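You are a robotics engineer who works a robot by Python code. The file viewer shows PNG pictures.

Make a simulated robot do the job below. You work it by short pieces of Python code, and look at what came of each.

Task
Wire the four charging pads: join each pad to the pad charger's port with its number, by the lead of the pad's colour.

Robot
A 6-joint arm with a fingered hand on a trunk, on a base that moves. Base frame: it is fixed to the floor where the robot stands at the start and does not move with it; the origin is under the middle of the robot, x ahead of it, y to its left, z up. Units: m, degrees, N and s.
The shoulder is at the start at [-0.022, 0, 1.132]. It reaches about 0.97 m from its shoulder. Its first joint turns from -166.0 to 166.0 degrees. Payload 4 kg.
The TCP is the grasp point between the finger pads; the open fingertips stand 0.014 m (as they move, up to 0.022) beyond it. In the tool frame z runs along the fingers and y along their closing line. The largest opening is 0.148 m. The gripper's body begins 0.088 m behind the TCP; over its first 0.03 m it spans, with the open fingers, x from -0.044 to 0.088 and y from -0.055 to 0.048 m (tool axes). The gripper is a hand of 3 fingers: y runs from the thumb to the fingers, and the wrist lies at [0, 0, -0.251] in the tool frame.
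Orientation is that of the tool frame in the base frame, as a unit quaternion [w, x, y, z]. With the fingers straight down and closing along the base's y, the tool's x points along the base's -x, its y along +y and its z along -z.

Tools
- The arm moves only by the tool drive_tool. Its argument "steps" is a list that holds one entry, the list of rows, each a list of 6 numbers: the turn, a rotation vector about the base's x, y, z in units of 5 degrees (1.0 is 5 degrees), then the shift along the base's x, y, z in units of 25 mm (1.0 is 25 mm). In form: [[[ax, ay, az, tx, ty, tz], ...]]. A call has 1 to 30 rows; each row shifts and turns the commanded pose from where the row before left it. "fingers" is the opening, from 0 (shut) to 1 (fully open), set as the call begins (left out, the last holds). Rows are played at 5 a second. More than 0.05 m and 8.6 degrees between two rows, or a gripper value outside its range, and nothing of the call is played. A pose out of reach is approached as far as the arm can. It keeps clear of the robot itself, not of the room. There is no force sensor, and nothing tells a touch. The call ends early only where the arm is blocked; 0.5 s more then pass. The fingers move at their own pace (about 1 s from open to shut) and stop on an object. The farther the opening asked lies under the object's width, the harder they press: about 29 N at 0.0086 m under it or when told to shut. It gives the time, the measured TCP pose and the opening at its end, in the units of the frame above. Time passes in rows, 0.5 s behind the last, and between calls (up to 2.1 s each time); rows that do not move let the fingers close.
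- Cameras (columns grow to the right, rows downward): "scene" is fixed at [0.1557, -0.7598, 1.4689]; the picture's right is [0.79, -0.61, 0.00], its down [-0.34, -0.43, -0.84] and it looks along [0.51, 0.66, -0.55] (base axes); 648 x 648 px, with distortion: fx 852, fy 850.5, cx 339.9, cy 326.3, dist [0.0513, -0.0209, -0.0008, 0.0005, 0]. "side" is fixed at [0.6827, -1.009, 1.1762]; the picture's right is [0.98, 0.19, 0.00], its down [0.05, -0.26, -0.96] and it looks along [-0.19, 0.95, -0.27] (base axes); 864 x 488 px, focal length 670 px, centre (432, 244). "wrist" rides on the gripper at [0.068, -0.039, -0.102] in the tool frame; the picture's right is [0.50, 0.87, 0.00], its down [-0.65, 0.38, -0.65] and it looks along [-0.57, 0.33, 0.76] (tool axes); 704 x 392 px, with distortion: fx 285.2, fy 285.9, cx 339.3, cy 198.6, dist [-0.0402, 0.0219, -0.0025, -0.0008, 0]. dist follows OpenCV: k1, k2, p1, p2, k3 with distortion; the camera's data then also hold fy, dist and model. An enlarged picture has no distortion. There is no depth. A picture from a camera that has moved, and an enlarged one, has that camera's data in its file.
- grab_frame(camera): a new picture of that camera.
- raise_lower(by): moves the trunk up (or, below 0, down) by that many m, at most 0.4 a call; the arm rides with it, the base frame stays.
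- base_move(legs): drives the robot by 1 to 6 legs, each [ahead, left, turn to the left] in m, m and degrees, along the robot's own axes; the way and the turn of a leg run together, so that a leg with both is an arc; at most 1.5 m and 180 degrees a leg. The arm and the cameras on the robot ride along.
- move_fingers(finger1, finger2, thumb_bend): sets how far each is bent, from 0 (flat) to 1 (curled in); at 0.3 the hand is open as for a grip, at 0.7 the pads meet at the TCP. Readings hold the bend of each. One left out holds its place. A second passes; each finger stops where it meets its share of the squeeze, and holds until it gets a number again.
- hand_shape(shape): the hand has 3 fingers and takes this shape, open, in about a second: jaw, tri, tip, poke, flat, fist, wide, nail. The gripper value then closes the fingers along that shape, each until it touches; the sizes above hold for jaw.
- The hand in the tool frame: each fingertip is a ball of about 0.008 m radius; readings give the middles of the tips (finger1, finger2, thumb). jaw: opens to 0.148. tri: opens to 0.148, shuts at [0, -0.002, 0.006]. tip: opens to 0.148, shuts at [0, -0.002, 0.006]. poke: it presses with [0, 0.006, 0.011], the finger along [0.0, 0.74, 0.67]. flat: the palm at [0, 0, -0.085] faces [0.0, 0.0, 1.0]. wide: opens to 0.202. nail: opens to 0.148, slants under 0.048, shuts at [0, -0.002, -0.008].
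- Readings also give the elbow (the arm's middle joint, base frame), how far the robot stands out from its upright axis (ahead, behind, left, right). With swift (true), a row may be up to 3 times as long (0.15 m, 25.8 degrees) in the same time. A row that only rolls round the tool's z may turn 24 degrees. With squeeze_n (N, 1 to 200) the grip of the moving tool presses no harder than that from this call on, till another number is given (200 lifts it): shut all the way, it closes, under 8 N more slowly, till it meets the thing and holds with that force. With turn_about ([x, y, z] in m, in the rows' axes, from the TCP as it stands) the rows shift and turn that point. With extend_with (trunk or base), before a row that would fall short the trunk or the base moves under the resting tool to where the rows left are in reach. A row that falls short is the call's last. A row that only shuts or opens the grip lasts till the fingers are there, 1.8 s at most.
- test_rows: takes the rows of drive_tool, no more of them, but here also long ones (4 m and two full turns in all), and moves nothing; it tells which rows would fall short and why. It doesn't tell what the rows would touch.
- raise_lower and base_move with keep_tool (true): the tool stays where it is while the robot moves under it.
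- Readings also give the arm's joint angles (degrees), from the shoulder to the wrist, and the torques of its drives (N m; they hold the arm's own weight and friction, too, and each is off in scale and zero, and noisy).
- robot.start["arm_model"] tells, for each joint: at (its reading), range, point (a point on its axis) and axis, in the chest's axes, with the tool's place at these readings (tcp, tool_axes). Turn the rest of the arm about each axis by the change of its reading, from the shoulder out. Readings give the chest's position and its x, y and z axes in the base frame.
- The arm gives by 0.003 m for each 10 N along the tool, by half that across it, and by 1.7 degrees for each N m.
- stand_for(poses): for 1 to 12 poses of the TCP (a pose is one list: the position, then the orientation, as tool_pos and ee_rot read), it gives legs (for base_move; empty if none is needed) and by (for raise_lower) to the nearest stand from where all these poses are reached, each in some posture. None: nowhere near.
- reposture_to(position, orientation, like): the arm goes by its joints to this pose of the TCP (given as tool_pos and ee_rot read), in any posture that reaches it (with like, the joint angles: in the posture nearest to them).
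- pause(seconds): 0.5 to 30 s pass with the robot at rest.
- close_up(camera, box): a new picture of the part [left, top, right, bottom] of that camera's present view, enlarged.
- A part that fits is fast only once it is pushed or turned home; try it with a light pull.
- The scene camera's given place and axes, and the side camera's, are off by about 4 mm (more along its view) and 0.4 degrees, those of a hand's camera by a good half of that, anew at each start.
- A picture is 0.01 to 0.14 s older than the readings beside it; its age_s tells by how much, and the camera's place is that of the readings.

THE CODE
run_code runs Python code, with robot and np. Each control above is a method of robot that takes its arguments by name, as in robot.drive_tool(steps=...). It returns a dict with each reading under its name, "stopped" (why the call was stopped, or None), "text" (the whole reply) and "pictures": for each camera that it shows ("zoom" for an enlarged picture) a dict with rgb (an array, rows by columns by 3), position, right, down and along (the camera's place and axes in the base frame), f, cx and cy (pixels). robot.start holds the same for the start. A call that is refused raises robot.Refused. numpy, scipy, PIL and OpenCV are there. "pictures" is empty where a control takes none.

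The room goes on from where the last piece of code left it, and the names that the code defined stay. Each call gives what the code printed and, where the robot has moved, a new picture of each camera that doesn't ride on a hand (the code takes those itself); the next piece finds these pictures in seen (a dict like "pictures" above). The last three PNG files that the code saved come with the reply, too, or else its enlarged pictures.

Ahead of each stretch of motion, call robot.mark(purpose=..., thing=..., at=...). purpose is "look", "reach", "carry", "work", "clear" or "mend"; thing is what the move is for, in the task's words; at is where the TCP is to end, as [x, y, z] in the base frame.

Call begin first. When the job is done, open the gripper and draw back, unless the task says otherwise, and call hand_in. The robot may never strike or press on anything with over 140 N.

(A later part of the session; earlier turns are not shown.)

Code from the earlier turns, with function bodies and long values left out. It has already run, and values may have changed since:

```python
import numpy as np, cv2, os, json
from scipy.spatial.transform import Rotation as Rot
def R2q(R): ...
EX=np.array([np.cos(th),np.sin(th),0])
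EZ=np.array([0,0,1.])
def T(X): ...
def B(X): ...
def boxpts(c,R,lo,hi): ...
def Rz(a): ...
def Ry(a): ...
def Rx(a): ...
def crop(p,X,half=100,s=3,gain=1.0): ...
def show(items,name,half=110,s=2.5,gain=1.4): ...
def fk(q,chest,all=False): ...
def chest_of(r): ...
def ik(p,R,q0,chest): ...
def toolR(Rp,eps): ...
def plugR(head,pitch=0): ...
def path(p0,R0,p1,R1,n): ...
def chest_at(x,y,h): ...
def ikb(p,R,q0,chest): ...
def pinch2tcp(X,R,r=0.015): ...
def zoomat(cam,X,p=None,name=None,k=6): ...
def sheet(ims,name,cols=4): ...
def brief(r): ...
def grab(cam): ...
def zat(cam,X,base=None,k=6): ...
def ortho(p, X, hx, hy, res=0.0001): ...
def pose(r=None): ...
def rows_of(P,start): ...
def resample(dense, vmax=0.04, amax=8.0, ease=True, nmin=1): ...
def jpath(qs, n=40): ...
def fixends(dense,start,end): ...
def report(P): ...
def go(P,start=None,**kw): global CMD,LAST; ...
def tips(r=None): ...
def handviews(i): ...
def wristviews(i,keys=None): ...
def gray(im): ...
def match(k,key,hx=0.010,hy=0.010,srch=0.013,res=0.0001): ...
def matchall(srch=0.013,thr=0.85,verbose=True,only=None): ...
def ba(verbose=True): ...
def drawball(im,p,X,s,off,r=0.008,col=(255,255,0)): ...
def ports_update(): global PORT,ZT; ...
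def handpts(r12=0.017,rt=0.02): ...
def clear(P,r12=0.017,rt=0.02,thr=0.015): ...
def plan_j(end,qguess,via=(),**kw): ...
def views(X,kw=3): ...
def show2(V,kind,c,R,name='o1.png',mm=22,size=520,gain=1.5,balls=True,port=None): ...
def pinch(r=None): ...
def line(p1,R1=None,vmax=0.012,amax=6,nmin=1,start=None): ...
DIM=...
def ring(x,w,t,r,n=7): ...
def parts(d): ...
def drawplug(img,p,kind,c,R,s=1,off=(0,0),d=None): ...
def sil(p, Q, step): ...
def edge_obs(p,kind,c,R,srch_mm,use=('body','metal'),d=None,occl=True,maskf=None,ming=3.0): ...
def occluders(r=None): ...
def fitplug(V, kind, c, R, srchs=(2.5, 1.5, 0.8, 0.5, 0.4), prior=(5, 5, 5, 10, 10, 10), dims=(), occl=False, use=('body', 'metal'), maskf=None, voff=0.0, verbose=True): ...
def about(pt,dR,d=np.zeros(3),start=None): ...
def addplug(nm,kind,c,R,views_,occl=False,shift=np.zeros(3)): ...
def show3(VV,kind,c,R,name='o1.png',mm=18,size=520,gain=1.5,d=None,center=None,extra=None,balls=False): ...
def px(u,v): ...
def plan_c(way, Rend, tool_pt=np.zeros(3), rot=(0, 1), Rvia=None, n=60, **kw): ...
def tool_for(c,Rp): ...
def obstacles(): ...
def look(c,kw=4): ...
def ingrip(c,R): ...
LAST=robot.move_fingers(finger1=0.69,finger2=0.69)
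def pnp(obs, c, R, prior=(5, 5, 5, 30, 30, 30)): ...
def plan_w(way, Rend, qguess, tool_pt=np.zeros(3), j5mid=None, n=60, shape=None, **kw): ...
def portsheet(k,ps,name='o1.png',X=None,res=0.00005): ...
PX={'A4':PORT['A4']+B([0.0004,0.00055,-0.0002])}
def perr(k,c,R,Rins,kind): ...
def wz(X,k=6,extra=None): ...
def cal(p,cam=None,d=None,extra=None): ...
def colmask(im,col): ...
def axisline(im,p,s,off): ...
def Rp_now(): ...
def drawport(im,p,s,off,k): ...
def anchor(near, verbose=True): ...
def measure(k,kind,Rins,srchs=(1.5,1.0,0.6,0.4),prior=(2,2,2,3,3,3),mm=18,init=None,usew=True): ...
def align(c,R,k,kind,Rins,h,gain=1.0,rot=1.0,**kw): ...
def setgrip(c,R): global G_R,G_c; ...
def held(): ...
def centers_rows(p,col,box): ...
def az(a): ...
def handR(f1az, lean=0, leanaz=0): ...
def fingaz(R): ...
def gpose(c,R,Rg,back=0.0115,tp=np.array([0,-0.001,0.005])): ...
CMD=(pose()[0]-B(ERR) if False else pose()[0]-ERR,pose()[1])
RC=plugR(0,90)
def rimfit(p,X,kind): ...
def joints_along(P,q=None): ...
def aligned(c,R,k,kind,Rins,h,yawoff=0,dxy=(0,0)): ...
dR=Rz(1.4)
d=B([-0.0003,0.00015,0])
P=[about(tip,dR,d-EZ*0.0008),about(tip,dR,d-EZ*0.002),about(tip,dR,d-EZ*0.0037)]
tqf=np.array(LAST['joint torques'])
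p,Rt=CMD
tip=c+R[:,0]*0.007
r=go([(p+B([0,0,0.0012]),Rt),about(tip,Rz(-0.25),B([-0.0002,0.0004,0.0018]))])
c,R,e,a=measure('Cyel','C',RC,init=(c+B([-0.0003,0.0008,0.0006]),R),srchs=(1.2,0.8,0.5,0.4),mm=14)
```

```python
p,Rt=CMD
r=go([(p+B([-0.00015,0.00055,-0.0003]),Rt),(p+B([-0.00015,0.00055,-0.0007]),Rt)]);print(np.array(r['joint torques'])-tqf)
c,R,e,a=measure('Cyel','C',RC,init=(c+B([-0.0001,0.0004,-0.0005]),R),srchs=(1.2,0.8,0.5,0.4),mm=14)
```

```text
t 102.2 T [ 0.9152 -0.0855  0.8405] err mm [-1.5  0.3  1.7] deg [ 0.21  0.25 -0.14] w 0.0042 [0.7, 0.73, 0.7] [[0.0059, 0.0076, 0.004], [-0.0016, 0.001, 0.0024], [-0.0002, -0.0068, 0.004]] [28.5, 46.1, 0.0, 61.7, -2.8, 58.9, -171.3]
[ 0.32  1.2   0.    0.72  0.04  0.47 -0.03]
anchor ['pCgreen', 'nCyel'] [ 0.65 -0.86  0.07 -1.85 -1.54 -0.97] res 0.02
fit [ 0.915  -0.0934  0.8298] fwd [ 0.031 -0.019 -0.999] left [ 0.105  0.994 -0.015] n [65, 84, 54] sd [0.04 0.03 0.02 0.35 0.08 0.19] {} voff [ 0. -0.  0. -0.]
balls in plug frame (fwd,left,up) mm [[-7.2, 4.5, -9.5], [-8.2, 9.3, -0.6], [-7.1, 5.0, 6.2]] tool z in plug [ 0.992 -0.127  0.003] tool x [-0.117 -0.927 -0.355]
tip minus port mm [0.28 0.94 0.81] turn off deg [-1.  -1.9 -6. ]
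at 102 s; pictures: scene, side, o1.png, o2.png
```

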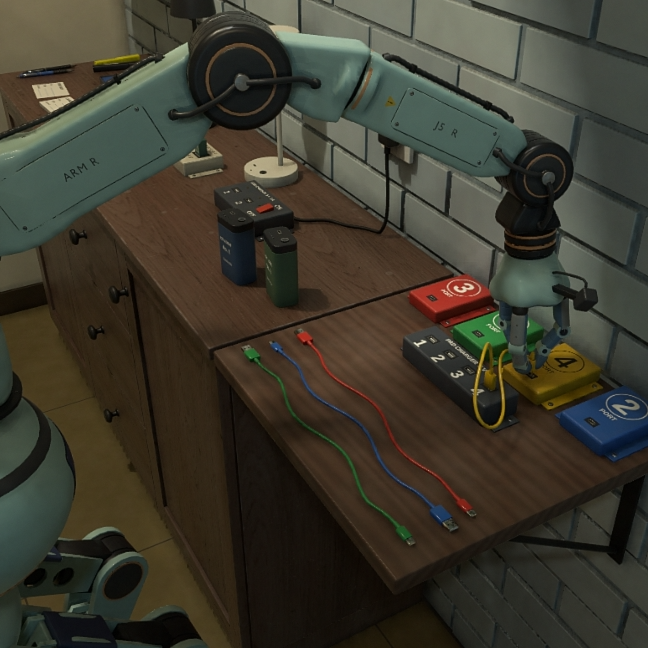

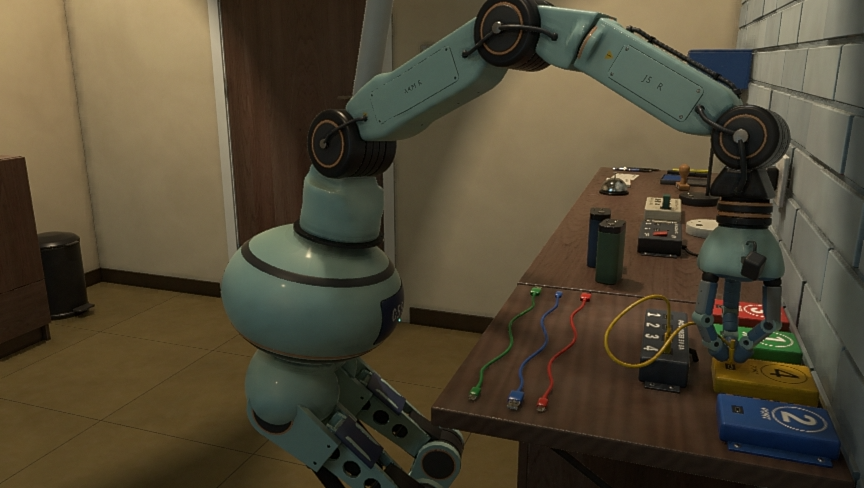

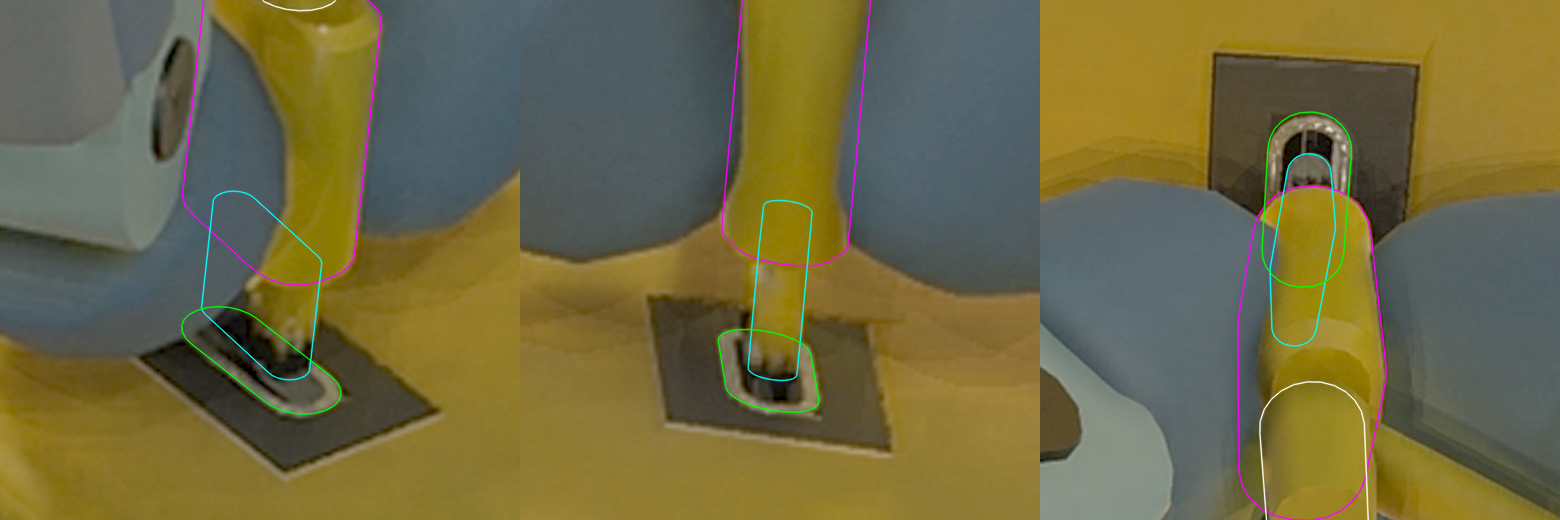

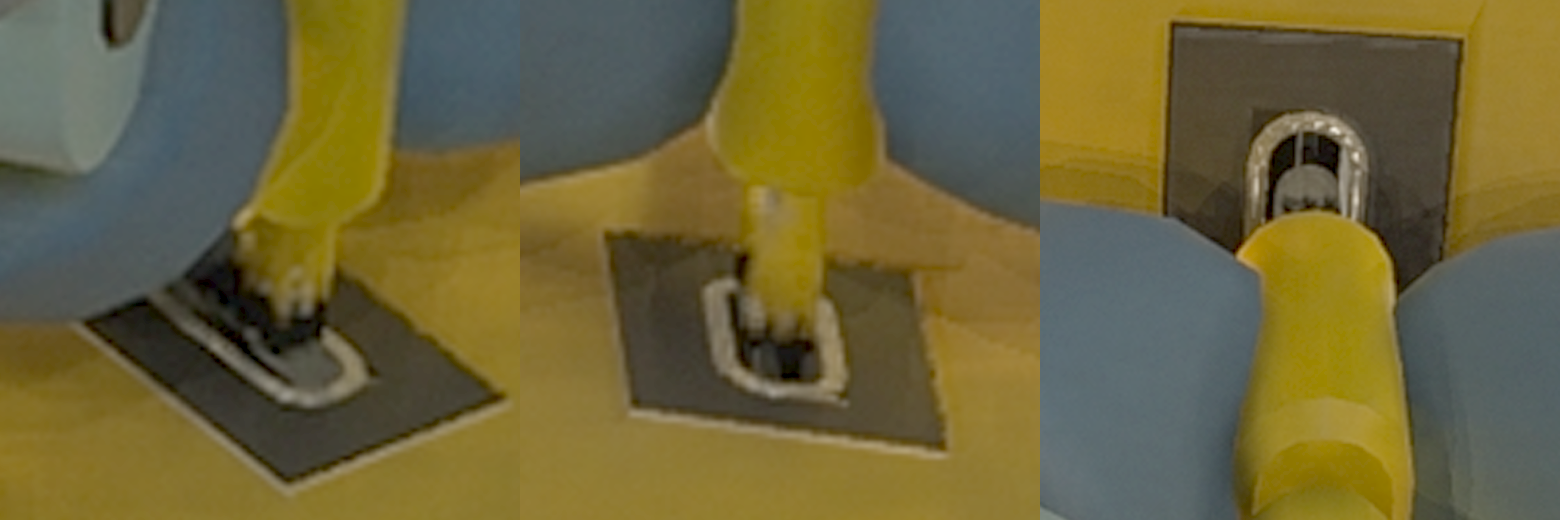

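```python
r=robot.pause(seconds=0.5);LAST=r;print(r['t'],T(np.array(r['tool_pos'])),r['joint angles'],r['fingertips'],r['chest position'],np.array(r['joint torques'])-tqf)
c,R,e,a=measure('Cyel','C',RC,init=(c,R),srchs=(1.2,0.8,0.5,0.4),mm=14)
```

```text
102.7 [ 0.9152 -0.0855  0.8406] [28.5, 46.1, 0.0, 61.7, -2.8, 58.9, -171.3] [[0.0059, 0.0076, 0.004], [-0.0016, 0.001, 0.0024], [-0.0002, -0.0068, 0.004]] [0.2832, 0.1259, 1.0381] [ 0.27  1.09 -0.11  0.37  0.09  0.44 -0.03]
anchor ['pCgreen', 'nCyel'] [ 0.69 -0.82  0.01 -1.84 -1.54 -0.96] res 0.02
fit [ 0.915  -0.0934  0.8299] fwd [ 0.032 -0.018 -0.999] left [ 0.104  0.994 -0.014] n [76, 81, 54] sd [0.03 0.03 0.02 0.35 0.08 0.19] {} voff [ 0. -0.  0. -0.]
balls in plug frame (fwd,left,up) mm [[-7.2, 4.4, -9.5], [-8.2, 9.3, -0.6], [-7.2, 5.0, 6.2]] tool z in plug [ 0.992 -0.129  0.   ] tool x [-0.121 -0.926 -0.357]
tip minus port mm [0.28 1.   0.86] turn off deg [-0.9 -1.9 -5.9]
at 103 s; pictures: scene, side, o1.png, o2.png
```

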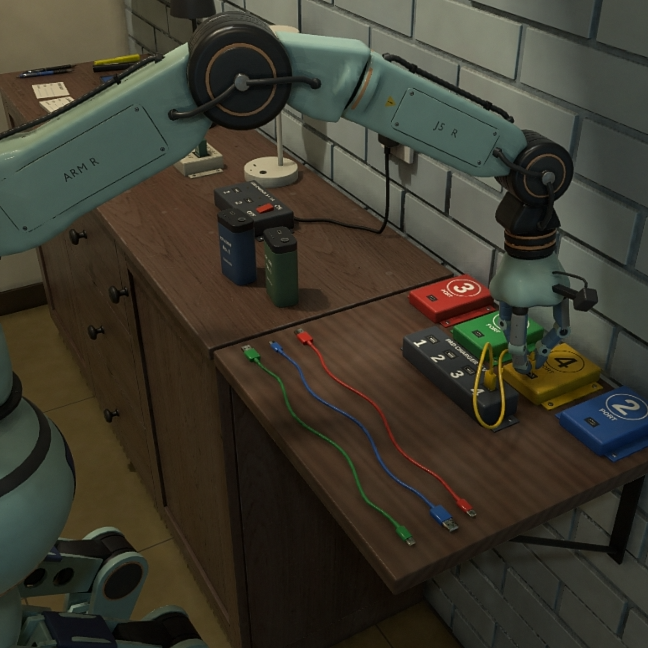

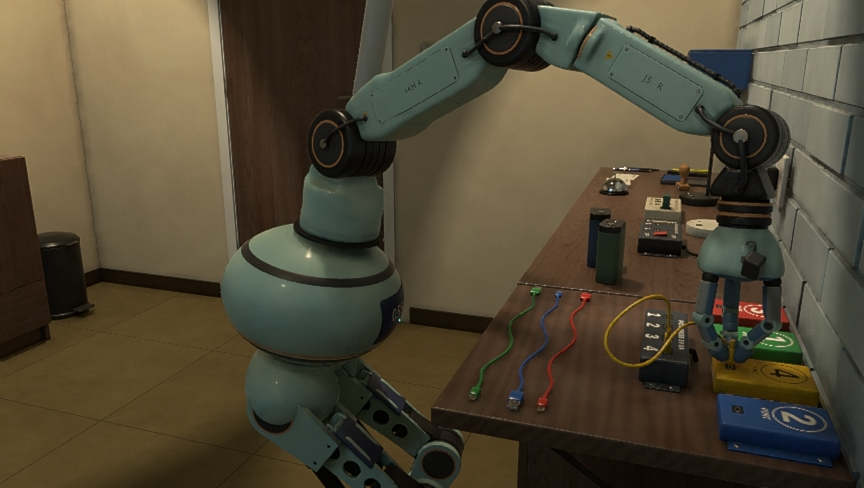

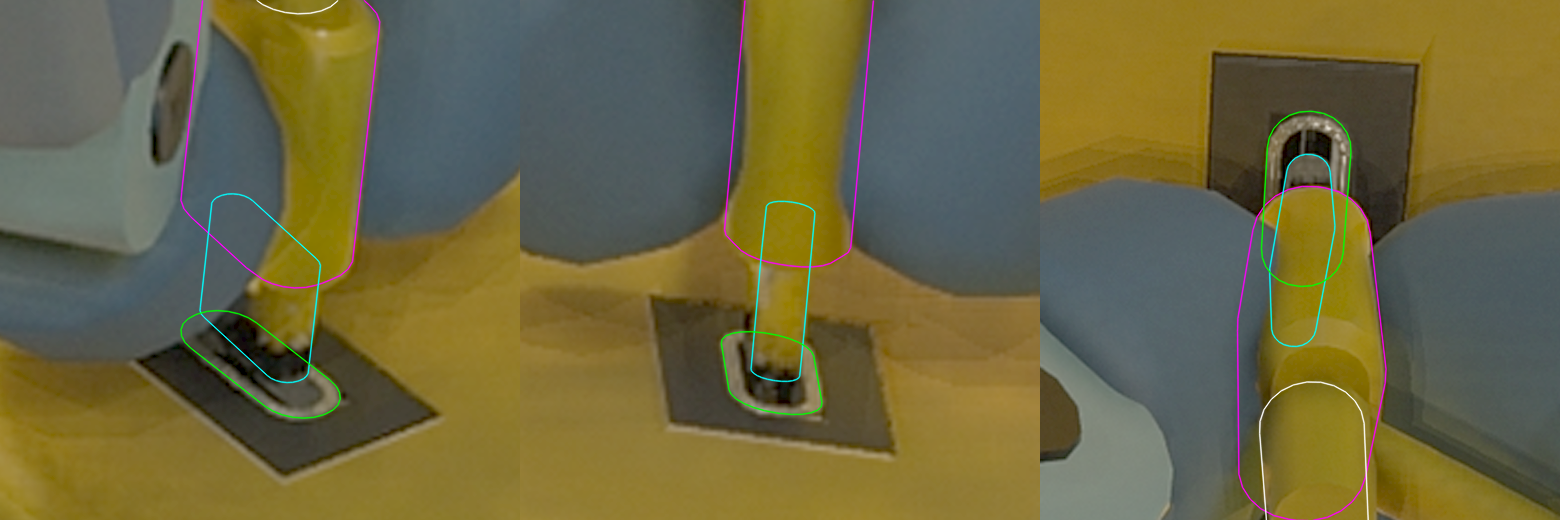

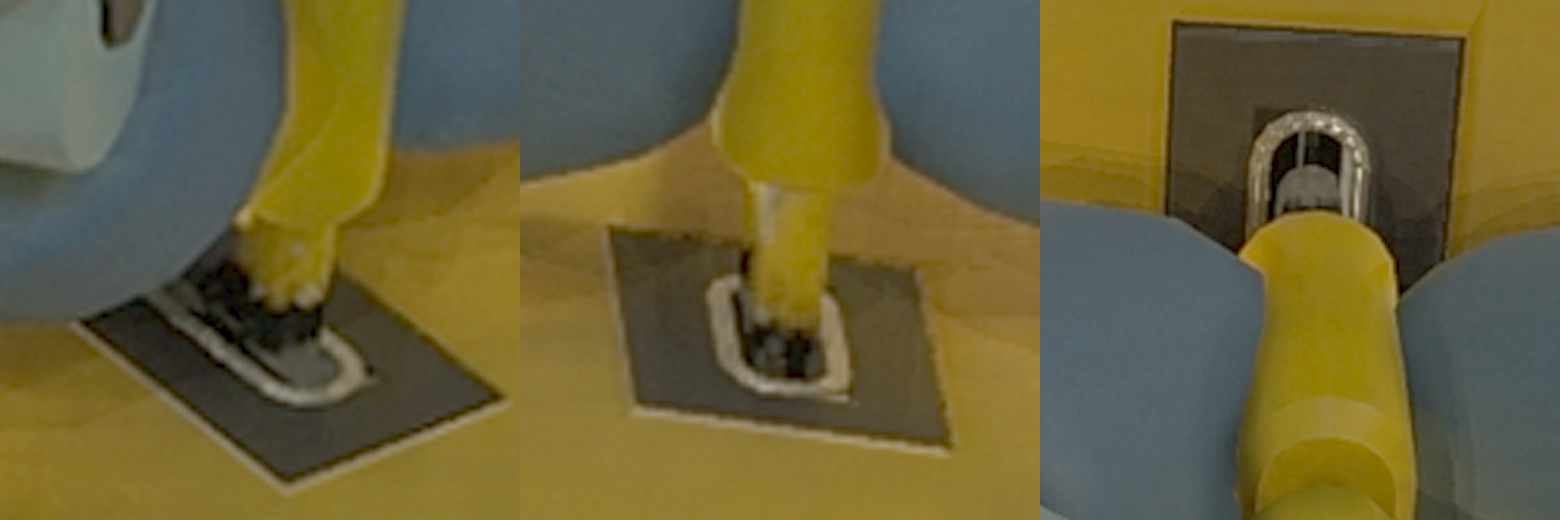

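```python
def tiltR(deg,Rins): return Rot.from_rotvec(EX*np.radians(deg)).as_matrix()@Rins
for tl in (-6,-7,-8):
    e_,m_=aligned(c,R,'Cyel','C',tiltR(tl,RC),0.0014,0,(0,-0.0008));P=resample([CMD,e_],vmax=0.004,amax=2.5,ease=False,nmin=2)
    print(tl,joints_along(P)[:,5].round(1))
e_,m_=aligned(c,R,'Cyel','C',tiltR(-7,RC),0.0015,-0.5,(0,-0.0008));P=resample([CMD,e_],vmax=0.004,amax=2.5,ease=False,nmin=2)
setgrip(c,R);r=go(P);tqf=np.array(r['joint torques'])
c,R,e,a=measure('Cyel','C',RC,srchs=(1.2,0.8,0.5,0.4),mm=14)
```

```text
-6 [-171.6 -171.8 -172.  -172.2]
-7 [-171.3 -171.3 -171.2 -171.1]
-8 [-171.1 -170.7 -170.3 -169.9]
t 104.6 T [ 0.9141 -0.0857  0.841 ] err mm [-2.3  0.1  2.5] deg [ 0.11 -0.05 -0.02] w 0.0042 [0.7, 0.73, 0.7] [[0.0059, 0.0076, 0.004], [-0.0016, 0.001, 0.0024], [-0.0002, -0.0068, 0.004]] [26.1, 45.4, 0.0, 63.9, -10.8, 57.0, -170.5]
anchor ['pCgreen', 'nCyel', 'txt'] [ 0.07 -0.38 -0.06 -1.   -0.01 -0.4 ] res 0.05
fit [ 0.915  -0.0948  0.8296] fwd [ 0.056 -0.111 -0.992] left [ 0.035  0.993 -0.109] n [64, 81, 52] sd [0.03 0.03 0.02 0.41 0.09 0.2 ] {} voff [-0. -0. -0.  0.]
balls in plug frame (fwd,left,up) mm [[-9.3, 4.1, -9.8], [-9.8, 9.2, -1.1], [-8.4, 5.1, 5.8]] tool z in plug [ 0.989 -0.142 -0.045] tool x [-0.148 -0.935 -0.323]
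tip minus port mm [ 0.43 -1.06  0.6 ] turn off deg [-6.3 -3.3 -1.8]
at 105 s; pictures: scene, side, o1.png, o2.png
```

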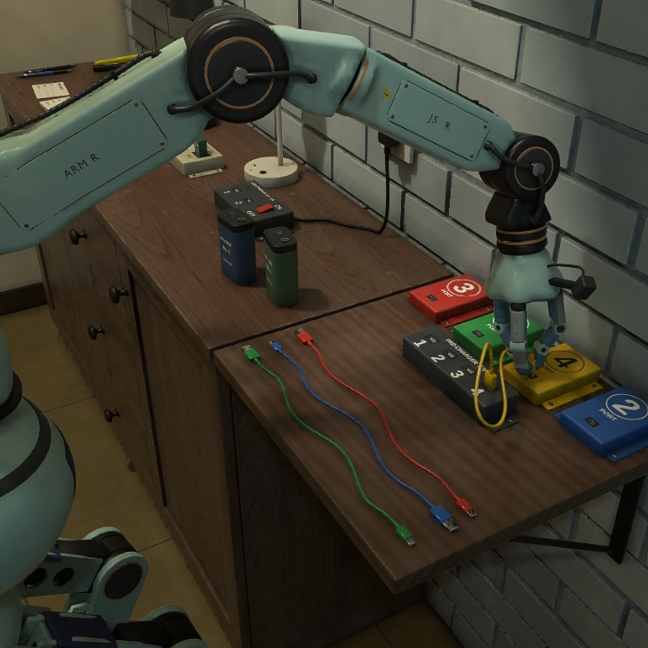

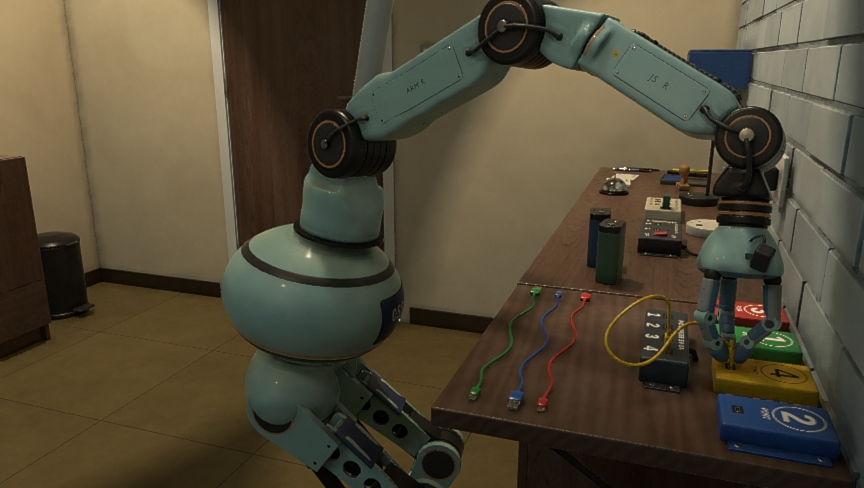

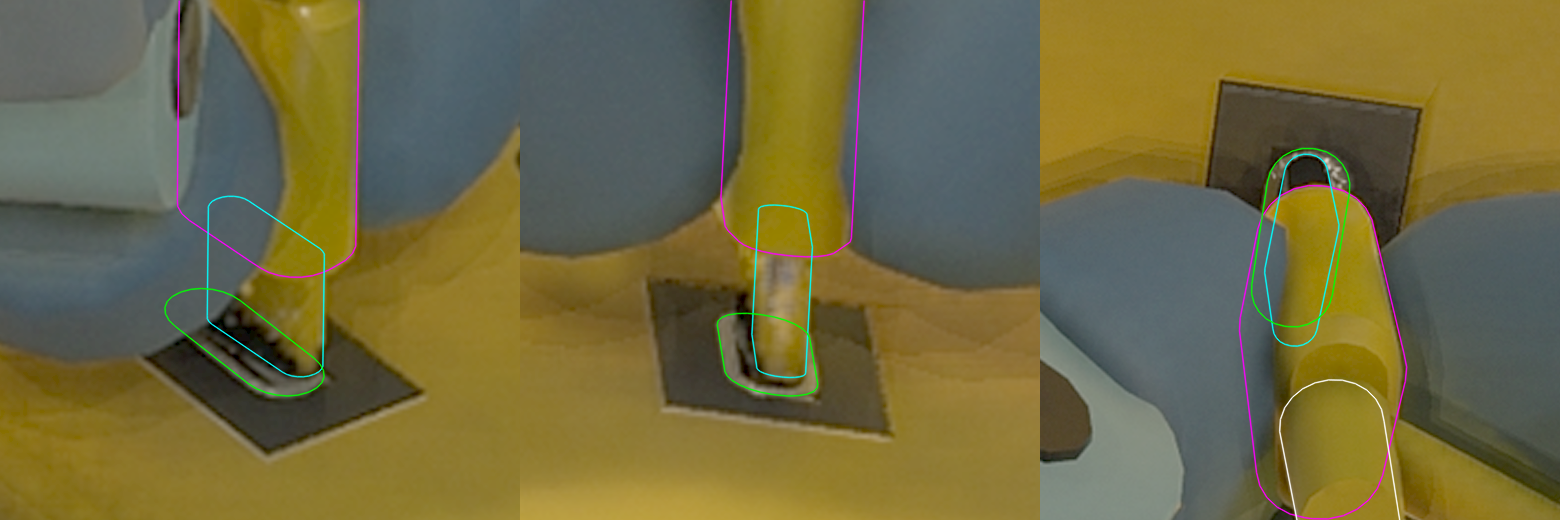

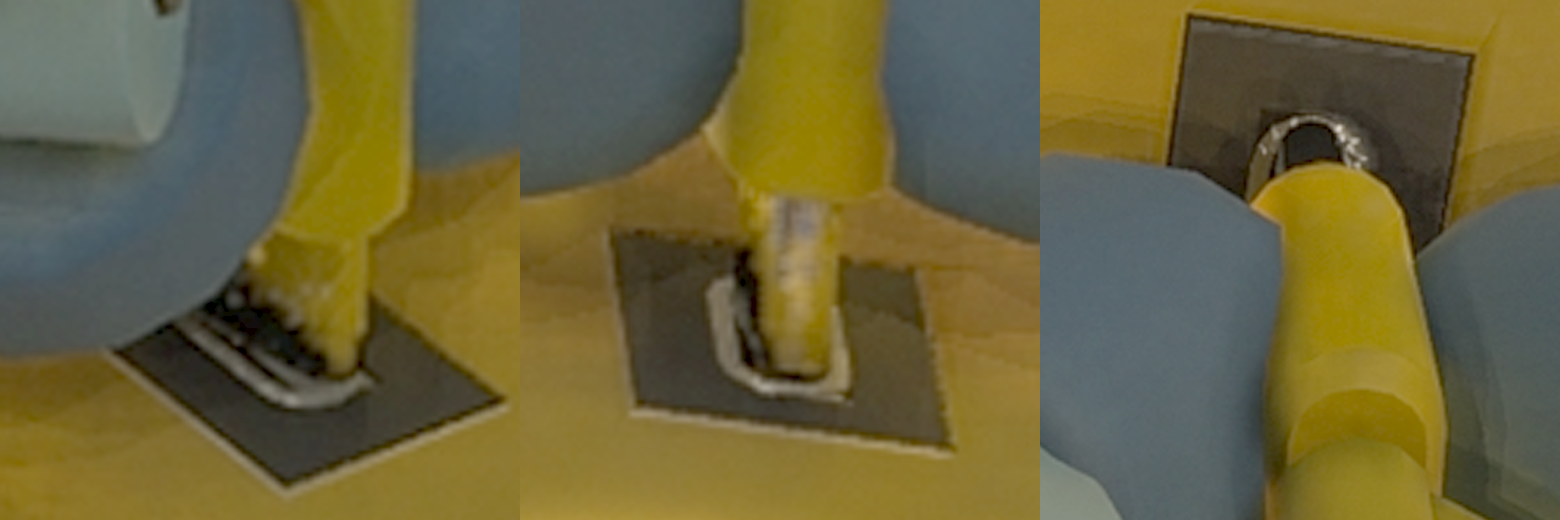

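```python
p,Rt=CMD
r=go([(p+B(np.array(d)/1000),Rt) for d in ((-0.2,0,0.6),(-0.5,0.2,0.4),(-0.5,0.3,-0.6),(-0.5,0.5,-1.5))]);print(np.array(r['joint torques'])-tqf)
c,R,e,a=measure('Cyel','C',RC,init=(c+B([-0.0004,0.0004,-0.0007]),R),srchs=(1.2,0.8,0.5,0.4),mm=14)
```

```text
t 105.6 T [ 0.9121 -0.0869  0.8397] err mm [-3.7 -1.6  2.7] deg [ 0.04  0.03 -0.13] w 0.0043 [0.7, 0.73, 0.7] [[0.0059, 0.0076, 0.004], [-0.0016, 0.001, 0.0024], [-0.0002, -0.0068, 0.004]] [26.2, 45.3, 0.0, 64.1, -10.8, 56.9, -170.5]
[-0.83  0.5  -0.07 -0.31  0.15 -0.58  0.03]
anchor ['pCgreen', 'pCyel', 'nCyel', 'txt'] [-0.04  0.09 -1.54 -0.01 -1.11 -1.15] res 0.09
fit [ 0.914  -0.0942  0.8292] fwd [ 0.09  -0.03  -0.995] left [ 0.031  0.999 -0.027] n [54, 61, 30] sd [0.05 0.04 0.02 0.39 0.13 0.26] {} voff [ 0.  0. -0. -0.]
balls in plug frame (fwd,left,up) mm [[-8.4, 3.1, -10.5], [-8.1, 8.2, -1.8], [-6.9, 4.0, 5.0]] tool z in plug [ 0.972 -0.224 -0.077] tool x [-0.237 -0.919 -0.315]
tip minus port mm [-0.35  0.04  0.2 ] turn off deg [-1.6 -5.2 -1.7]
at 106 s; pictures: scene, side, o1.png, o2.png
```

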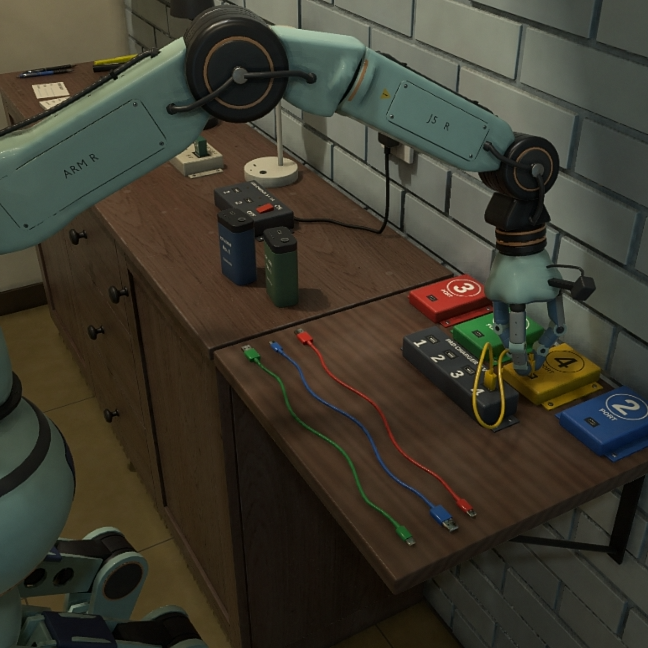

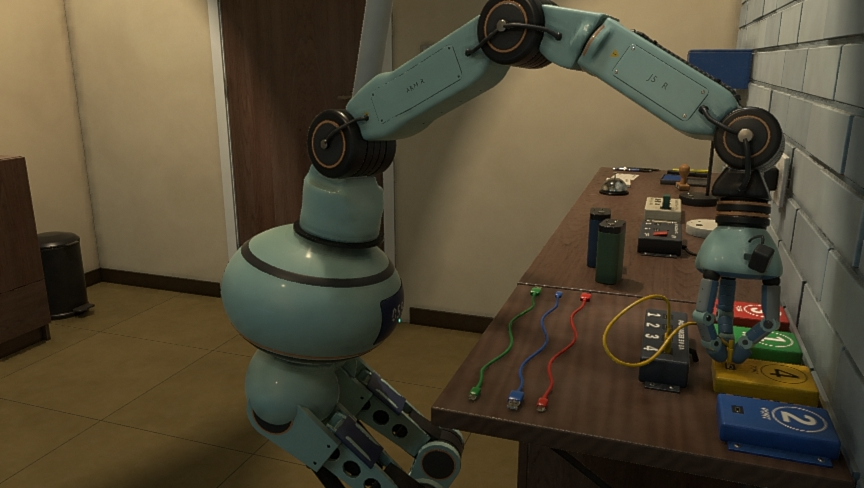

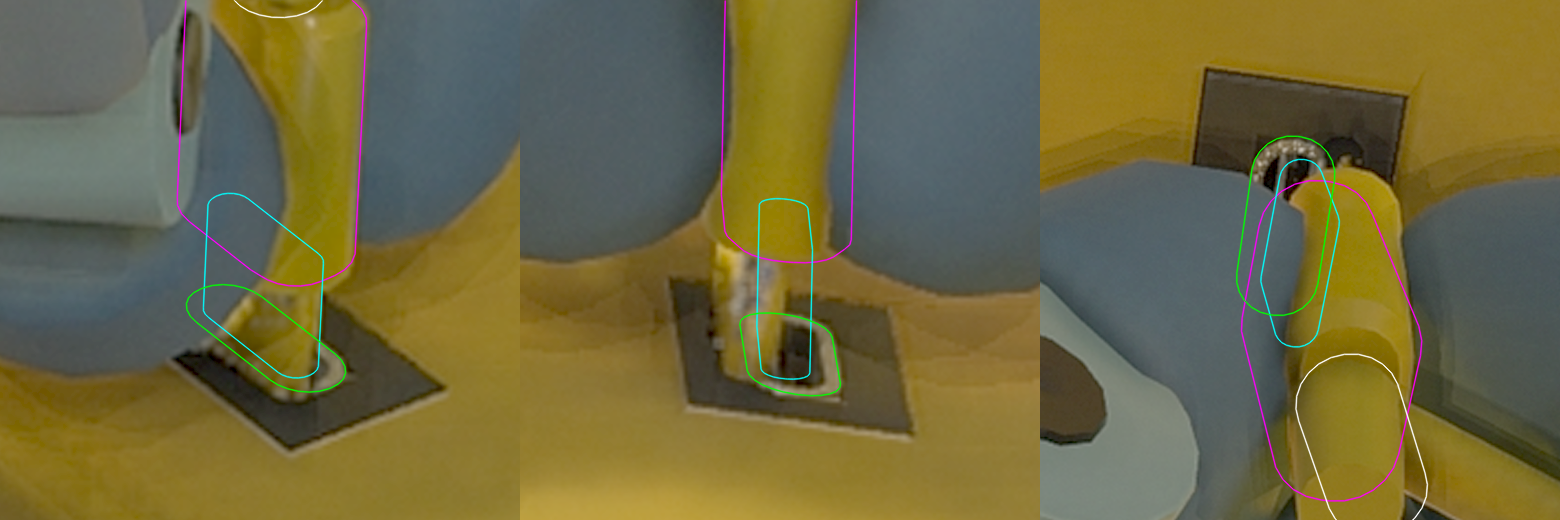

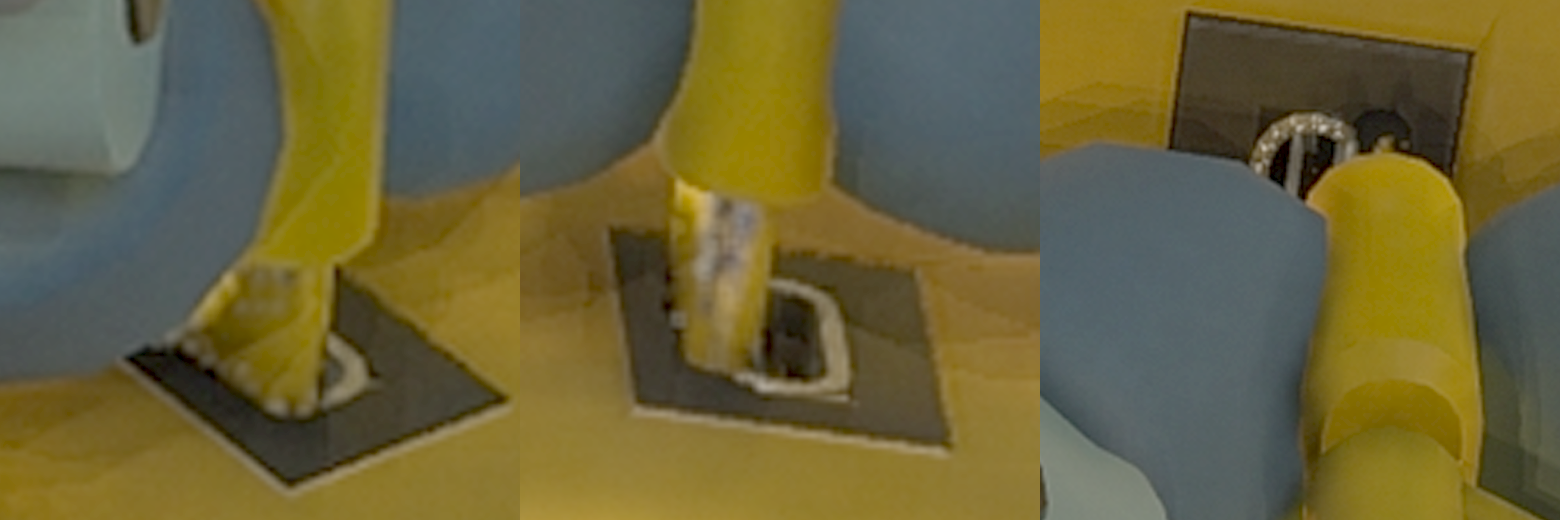

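```python
cg,Rg_=held();print(T(cg+Rg_[:,0]*0.007-PX['Cyel'])*1000)
c,R,e,a=measure('Cyel','C',RC,init=(cg+B([-0.0022,0,0.0003]),Rg_),srchs=(1.5,1.0,0.6,0.4),mm=14)
q=np.array(LAST['joint angles']);pf,Rf=fk(q,chest_of(LAST));print('fk-CMD',T(pf-CMD[0])*1000,T(Rot.from_matrix(Rf@CMD[1].T).as_rotvec(degrees=True)), ikb(*CMD,q,chest_of(LAST))[0]-q)
print(LAST['text'])
```

```text
[-0.5001 -0.3002  0.0001]
anchor ['pCgreen', 'pCyel', 'nCyel', 'txt'] [-0.04  0.09 -1.54 -0.01 -1.11 -1.15] res 0.09
fit [ 0.9128 -0.0954  0.8294] fwd [-0.001 -0.12  -0.993] left [ 0.042  0.992 -0.12 ] n [63, 83, 50] sd [0.04 0.03 0.02 0.43 0.09 0.2 ] {} voff [-0.  0. -0. -0.]
balls in plug frame (fwd,left,up) mm [[-7.6, 3.5, -10.0], [-8.7, 8.6, -1.4], [-7.7, 4.6, 5.6]] tool z in plug [ 0.991 -0.132  0.01 ] tool x [-0.122 -0.938 -0.325]
tip minus port mm [-2.23 -1.71  0.38] turn off deg [-6.9 -0.1 -2.4]
fk-CMD [-4.2636 -0.6851  2.9963] [ 0.0804  0.0101 -0.1825] [-0.2198  0.8503  0.     -1.2057 -0.0957  0.3176  0.0319]
t: 105.6
tool_pos: [0.8902, -0.2169, 0.8397]
ee_rot: [-0.077, -0.499, 0.857, -0.1]
width: 0.0043
shape: jaw
bend: [0.7, 0.73, 0.7]
fingertips: [[0.0059, 0.0076, 0.004], [-0.0016, 0.001, 0.0024], [-0.0002, -0.0068, 0.004]]
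joint angles: [26.2, 45.3, 0.0, 64.1, -10.8, 56.9, -170.5]
joint torques: [1.3, -21.77, -0.73, -5.3, -0.05, -0.15, -0.03]
elbow: [0.6135, -0.0053, 1.2144]
joints allow a turn about the tool's z of: [340.0, 0.0]
trunk travel left (down, up): [-0.182, 0.135]
robot x, y, heading: [0.3504, 0.124, 0.0]
stands out: [0.603, 0.312, 0.363, 0.417]
chest position: [0.2829, 0.126, 1.0381]
chest axes: [[0.9828, -0.0016, -0.1846], [0.0016, 1.0, -0.0001], [0.1846, -0.0002, 0.9828]]
at 106 s; pictures: o1.png, o2.png
```

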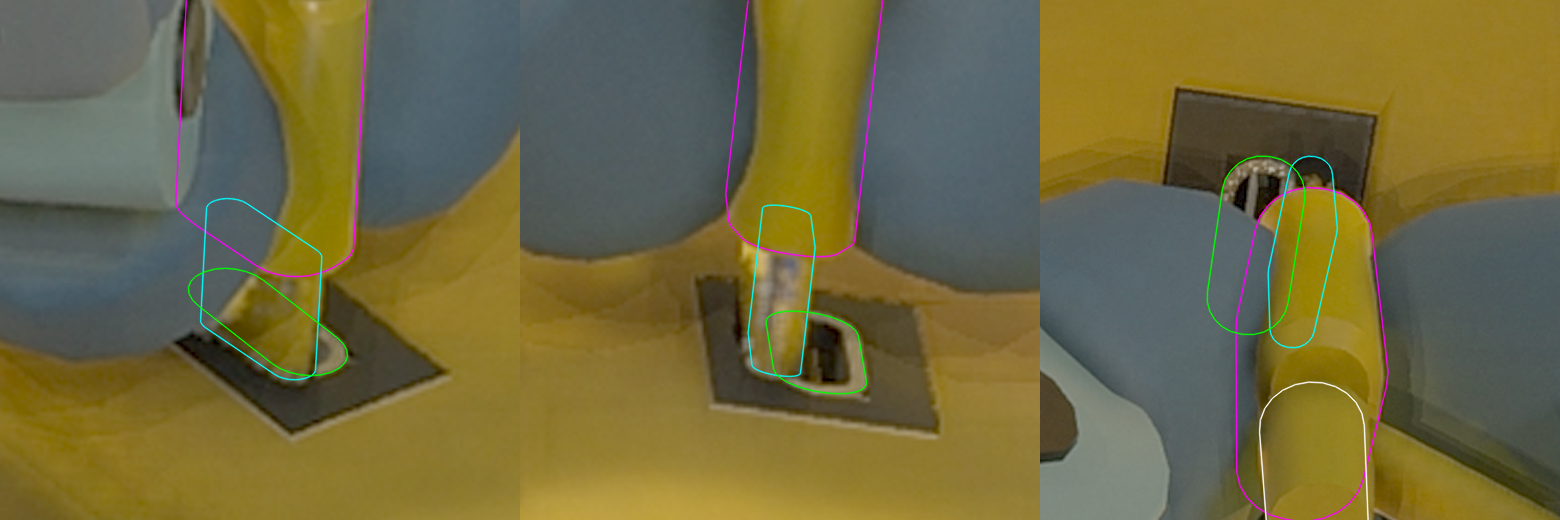

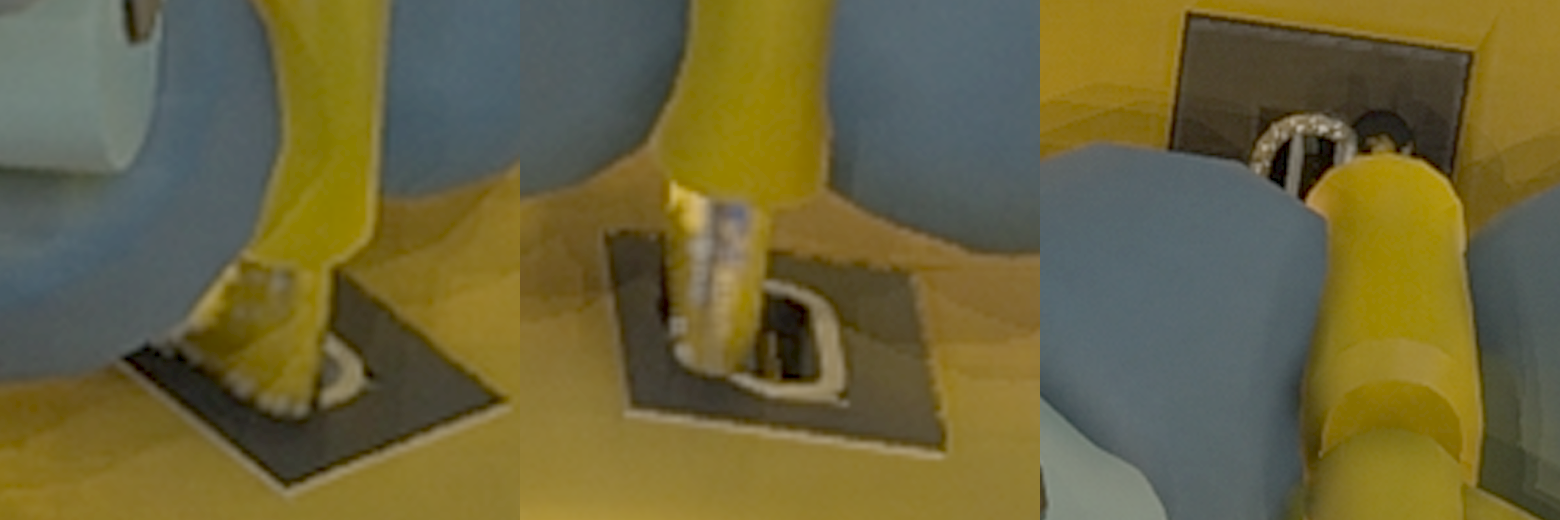

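```python
LOG=[]
def nudge(d,k,kind,Rins,contact=False,**kw):
    # one row; d in mm (table axes); the fit starts from the change of the measured pose
    global c,R,e,a
    p,Rt=CMD;d=np.array(d,float);m0=pose()[0];e0=e.copy()
    r=go([(p+B(d/1000),Rt)]);print('torque',np.round(np.array(r['joint torques'])-tqf,2))
    dm=(B(d/1000)+(pose()[0]-m0))/2
    c,R,e,a=measure(k,kind,Rins,init=(c+dm,R),srchs=(1.6,1.0,0.6,0.4),mm=14 if kind=='C' else 18,**kw)
    LOG.append((d,e-e0,T(pose()[0]-m0)*1000));print('asked',d,'got',np.round(e-e0,2),'read',np.round(LOG[-1][2],1))
nudge((1.7,0.5,1.1),'Cyel','C',RC)
```

```text
t 106.2 T [ 0.9144 -0.0868  0.8392] err mm [-3.1 -2.   1.1] deg [ 0.04  0.04 -0.03] w 0.0042 [0.7, 0.73, 0.7] [[0.0059, 0.0076, 0.004], [-0.0016, 0.001, 0.0024], [-0.0002, -0.0068, 0.004]] [26.1, 45.6, 0.0, 63.5, -10.8, 57.2, -170.4]
torque [ 0.4   0.14  0.18 -1.03  0.15 -0.39 -0.08]
anchor ['pCgreen', 'nCyel', 'txt'] [ 0.25 -0.75 -0.92 -0.8  -0.96 -0.41] res 0.04
fit [ 0.9154 -0.0944  0.8294] fwd [ 0.011 -0.109 -0.994] left [ 0.056  0.992 -0.108] n [67, 89, 50] sd [0.04 0.03 0.02 0.34 0.09 0.21] {} voff [-0. -0. -0.  0.]
balls in plug frame (fwd,left,up) mm [[-7.1, 2.7, -10.3], [-7.9, 7.9, -1.7], [-6.9, 4.0, 5.3]] tool z in plug [ 0.99  -0.143  0.001] tool x [-0.136 -0.941 -0.309]
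tip minus port mm [ 0.51 -0.71  0.44] turn off deg [-6.2 -0.8 -3.2]
asked [1.7 0.5 1.1] got [2.74 1.   0.06] read [ 2.3  0.1 -0.5]
at 106 s; pictures: scene, side, o1.png, o2.png
```

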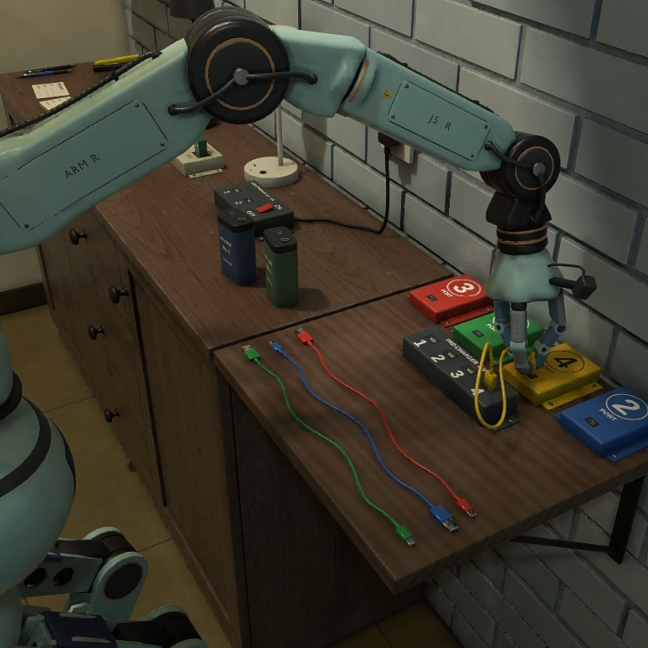

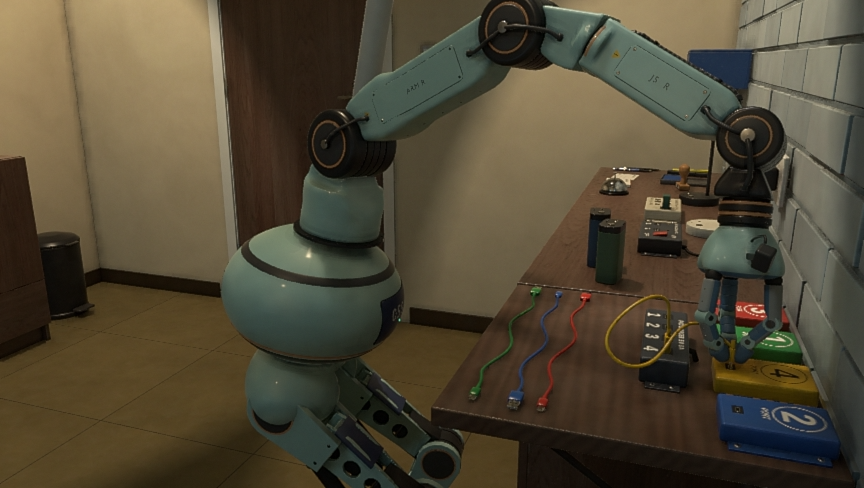

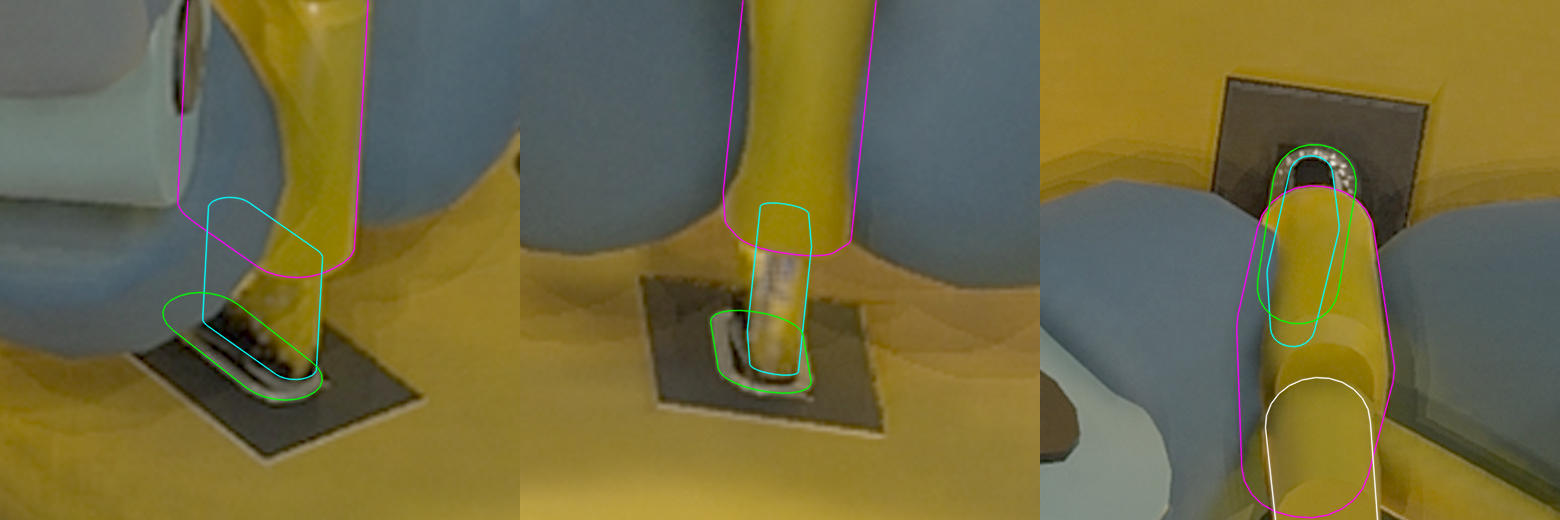

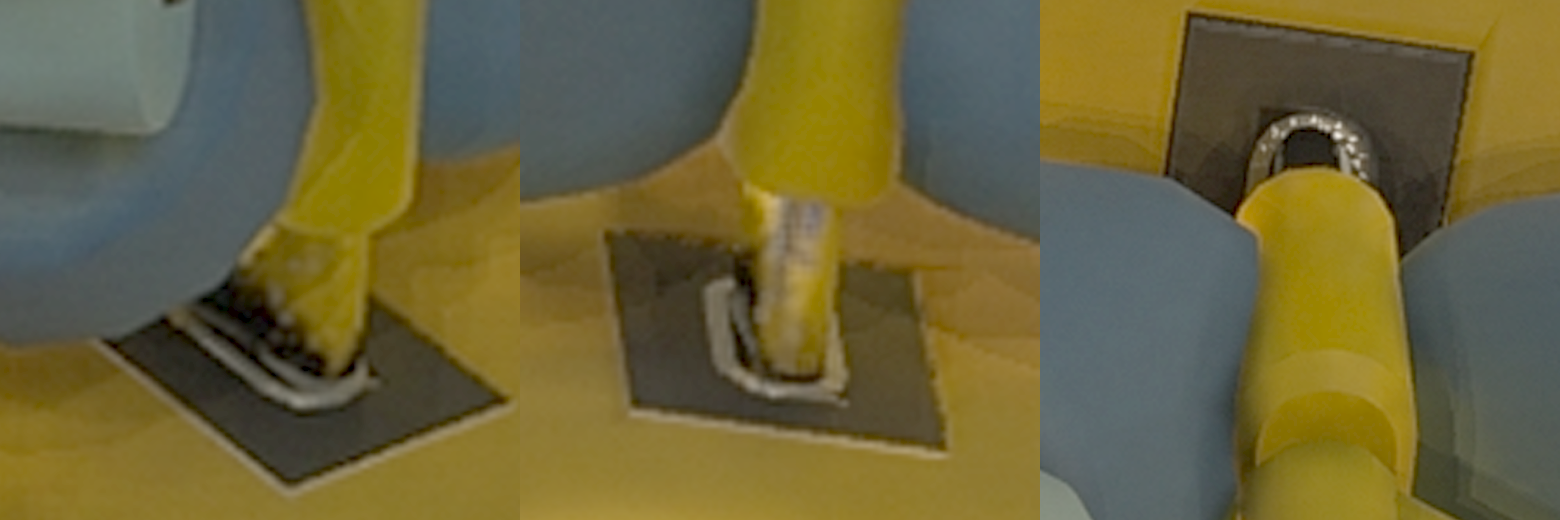

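```python
nudge((-1.2,-0.2,-1.4),'Cyel','C',RC)
```

```text
t 106.6 T [ 0.9141 -0.0862  0.8389] err mm [-2.2 -1.2  2.2] deg [-0.05 -0.03 -0.02] w 0.0043 [0.7, 0.73, 0.7] [[0.0059, 0.0076, 0.004], [-0.0016, 0.001, 0.0024], [-0.0002, -0.0068, 0.004]] [26.1, 45.5, 0.0, 64.0, -10.8, 56.8, -170.4]
torque [-0.14  1.44  0.06  0.75  0.01  0.07  0.03]
anchor ['pCgreen', 'nCyel', 'txt'] [-0.63  0.16 -0.37  0.53 -0.16 -0.25] res 0.05
fit [ 0.9151 -0.0944  0.8287] fwd [ 0.06  -0.124 -0.99 ] left [ 0.059  0.991 -0.12 ] n [53, 71, 37] sd [0.04 0.04 0.02 0.39 0.1  0.27] {} voff [-0. -0. -0. -0.]
balls in plug frame (fwd,left,up) mm [[-8.0, 3.1, -9.9], [-8.5, 8.3, -1.2], [-7.1, 4.5, 5.7]] tool z in plug [ 0.99  -0.133 -0.046] tool x [-0.14  -0.944 -0.299]
tip minus port mm [ 0.49 -0.82 -0.22] turn off deg [-7.  -3.6 -3.2]
asked [-1.2 -0.2 -1.4] got [-0.02 -0.11 -0.65] read [-0.3  0.6 -0.3]
at 107 s; pictures: scene, side, o1.png, o2.png
```

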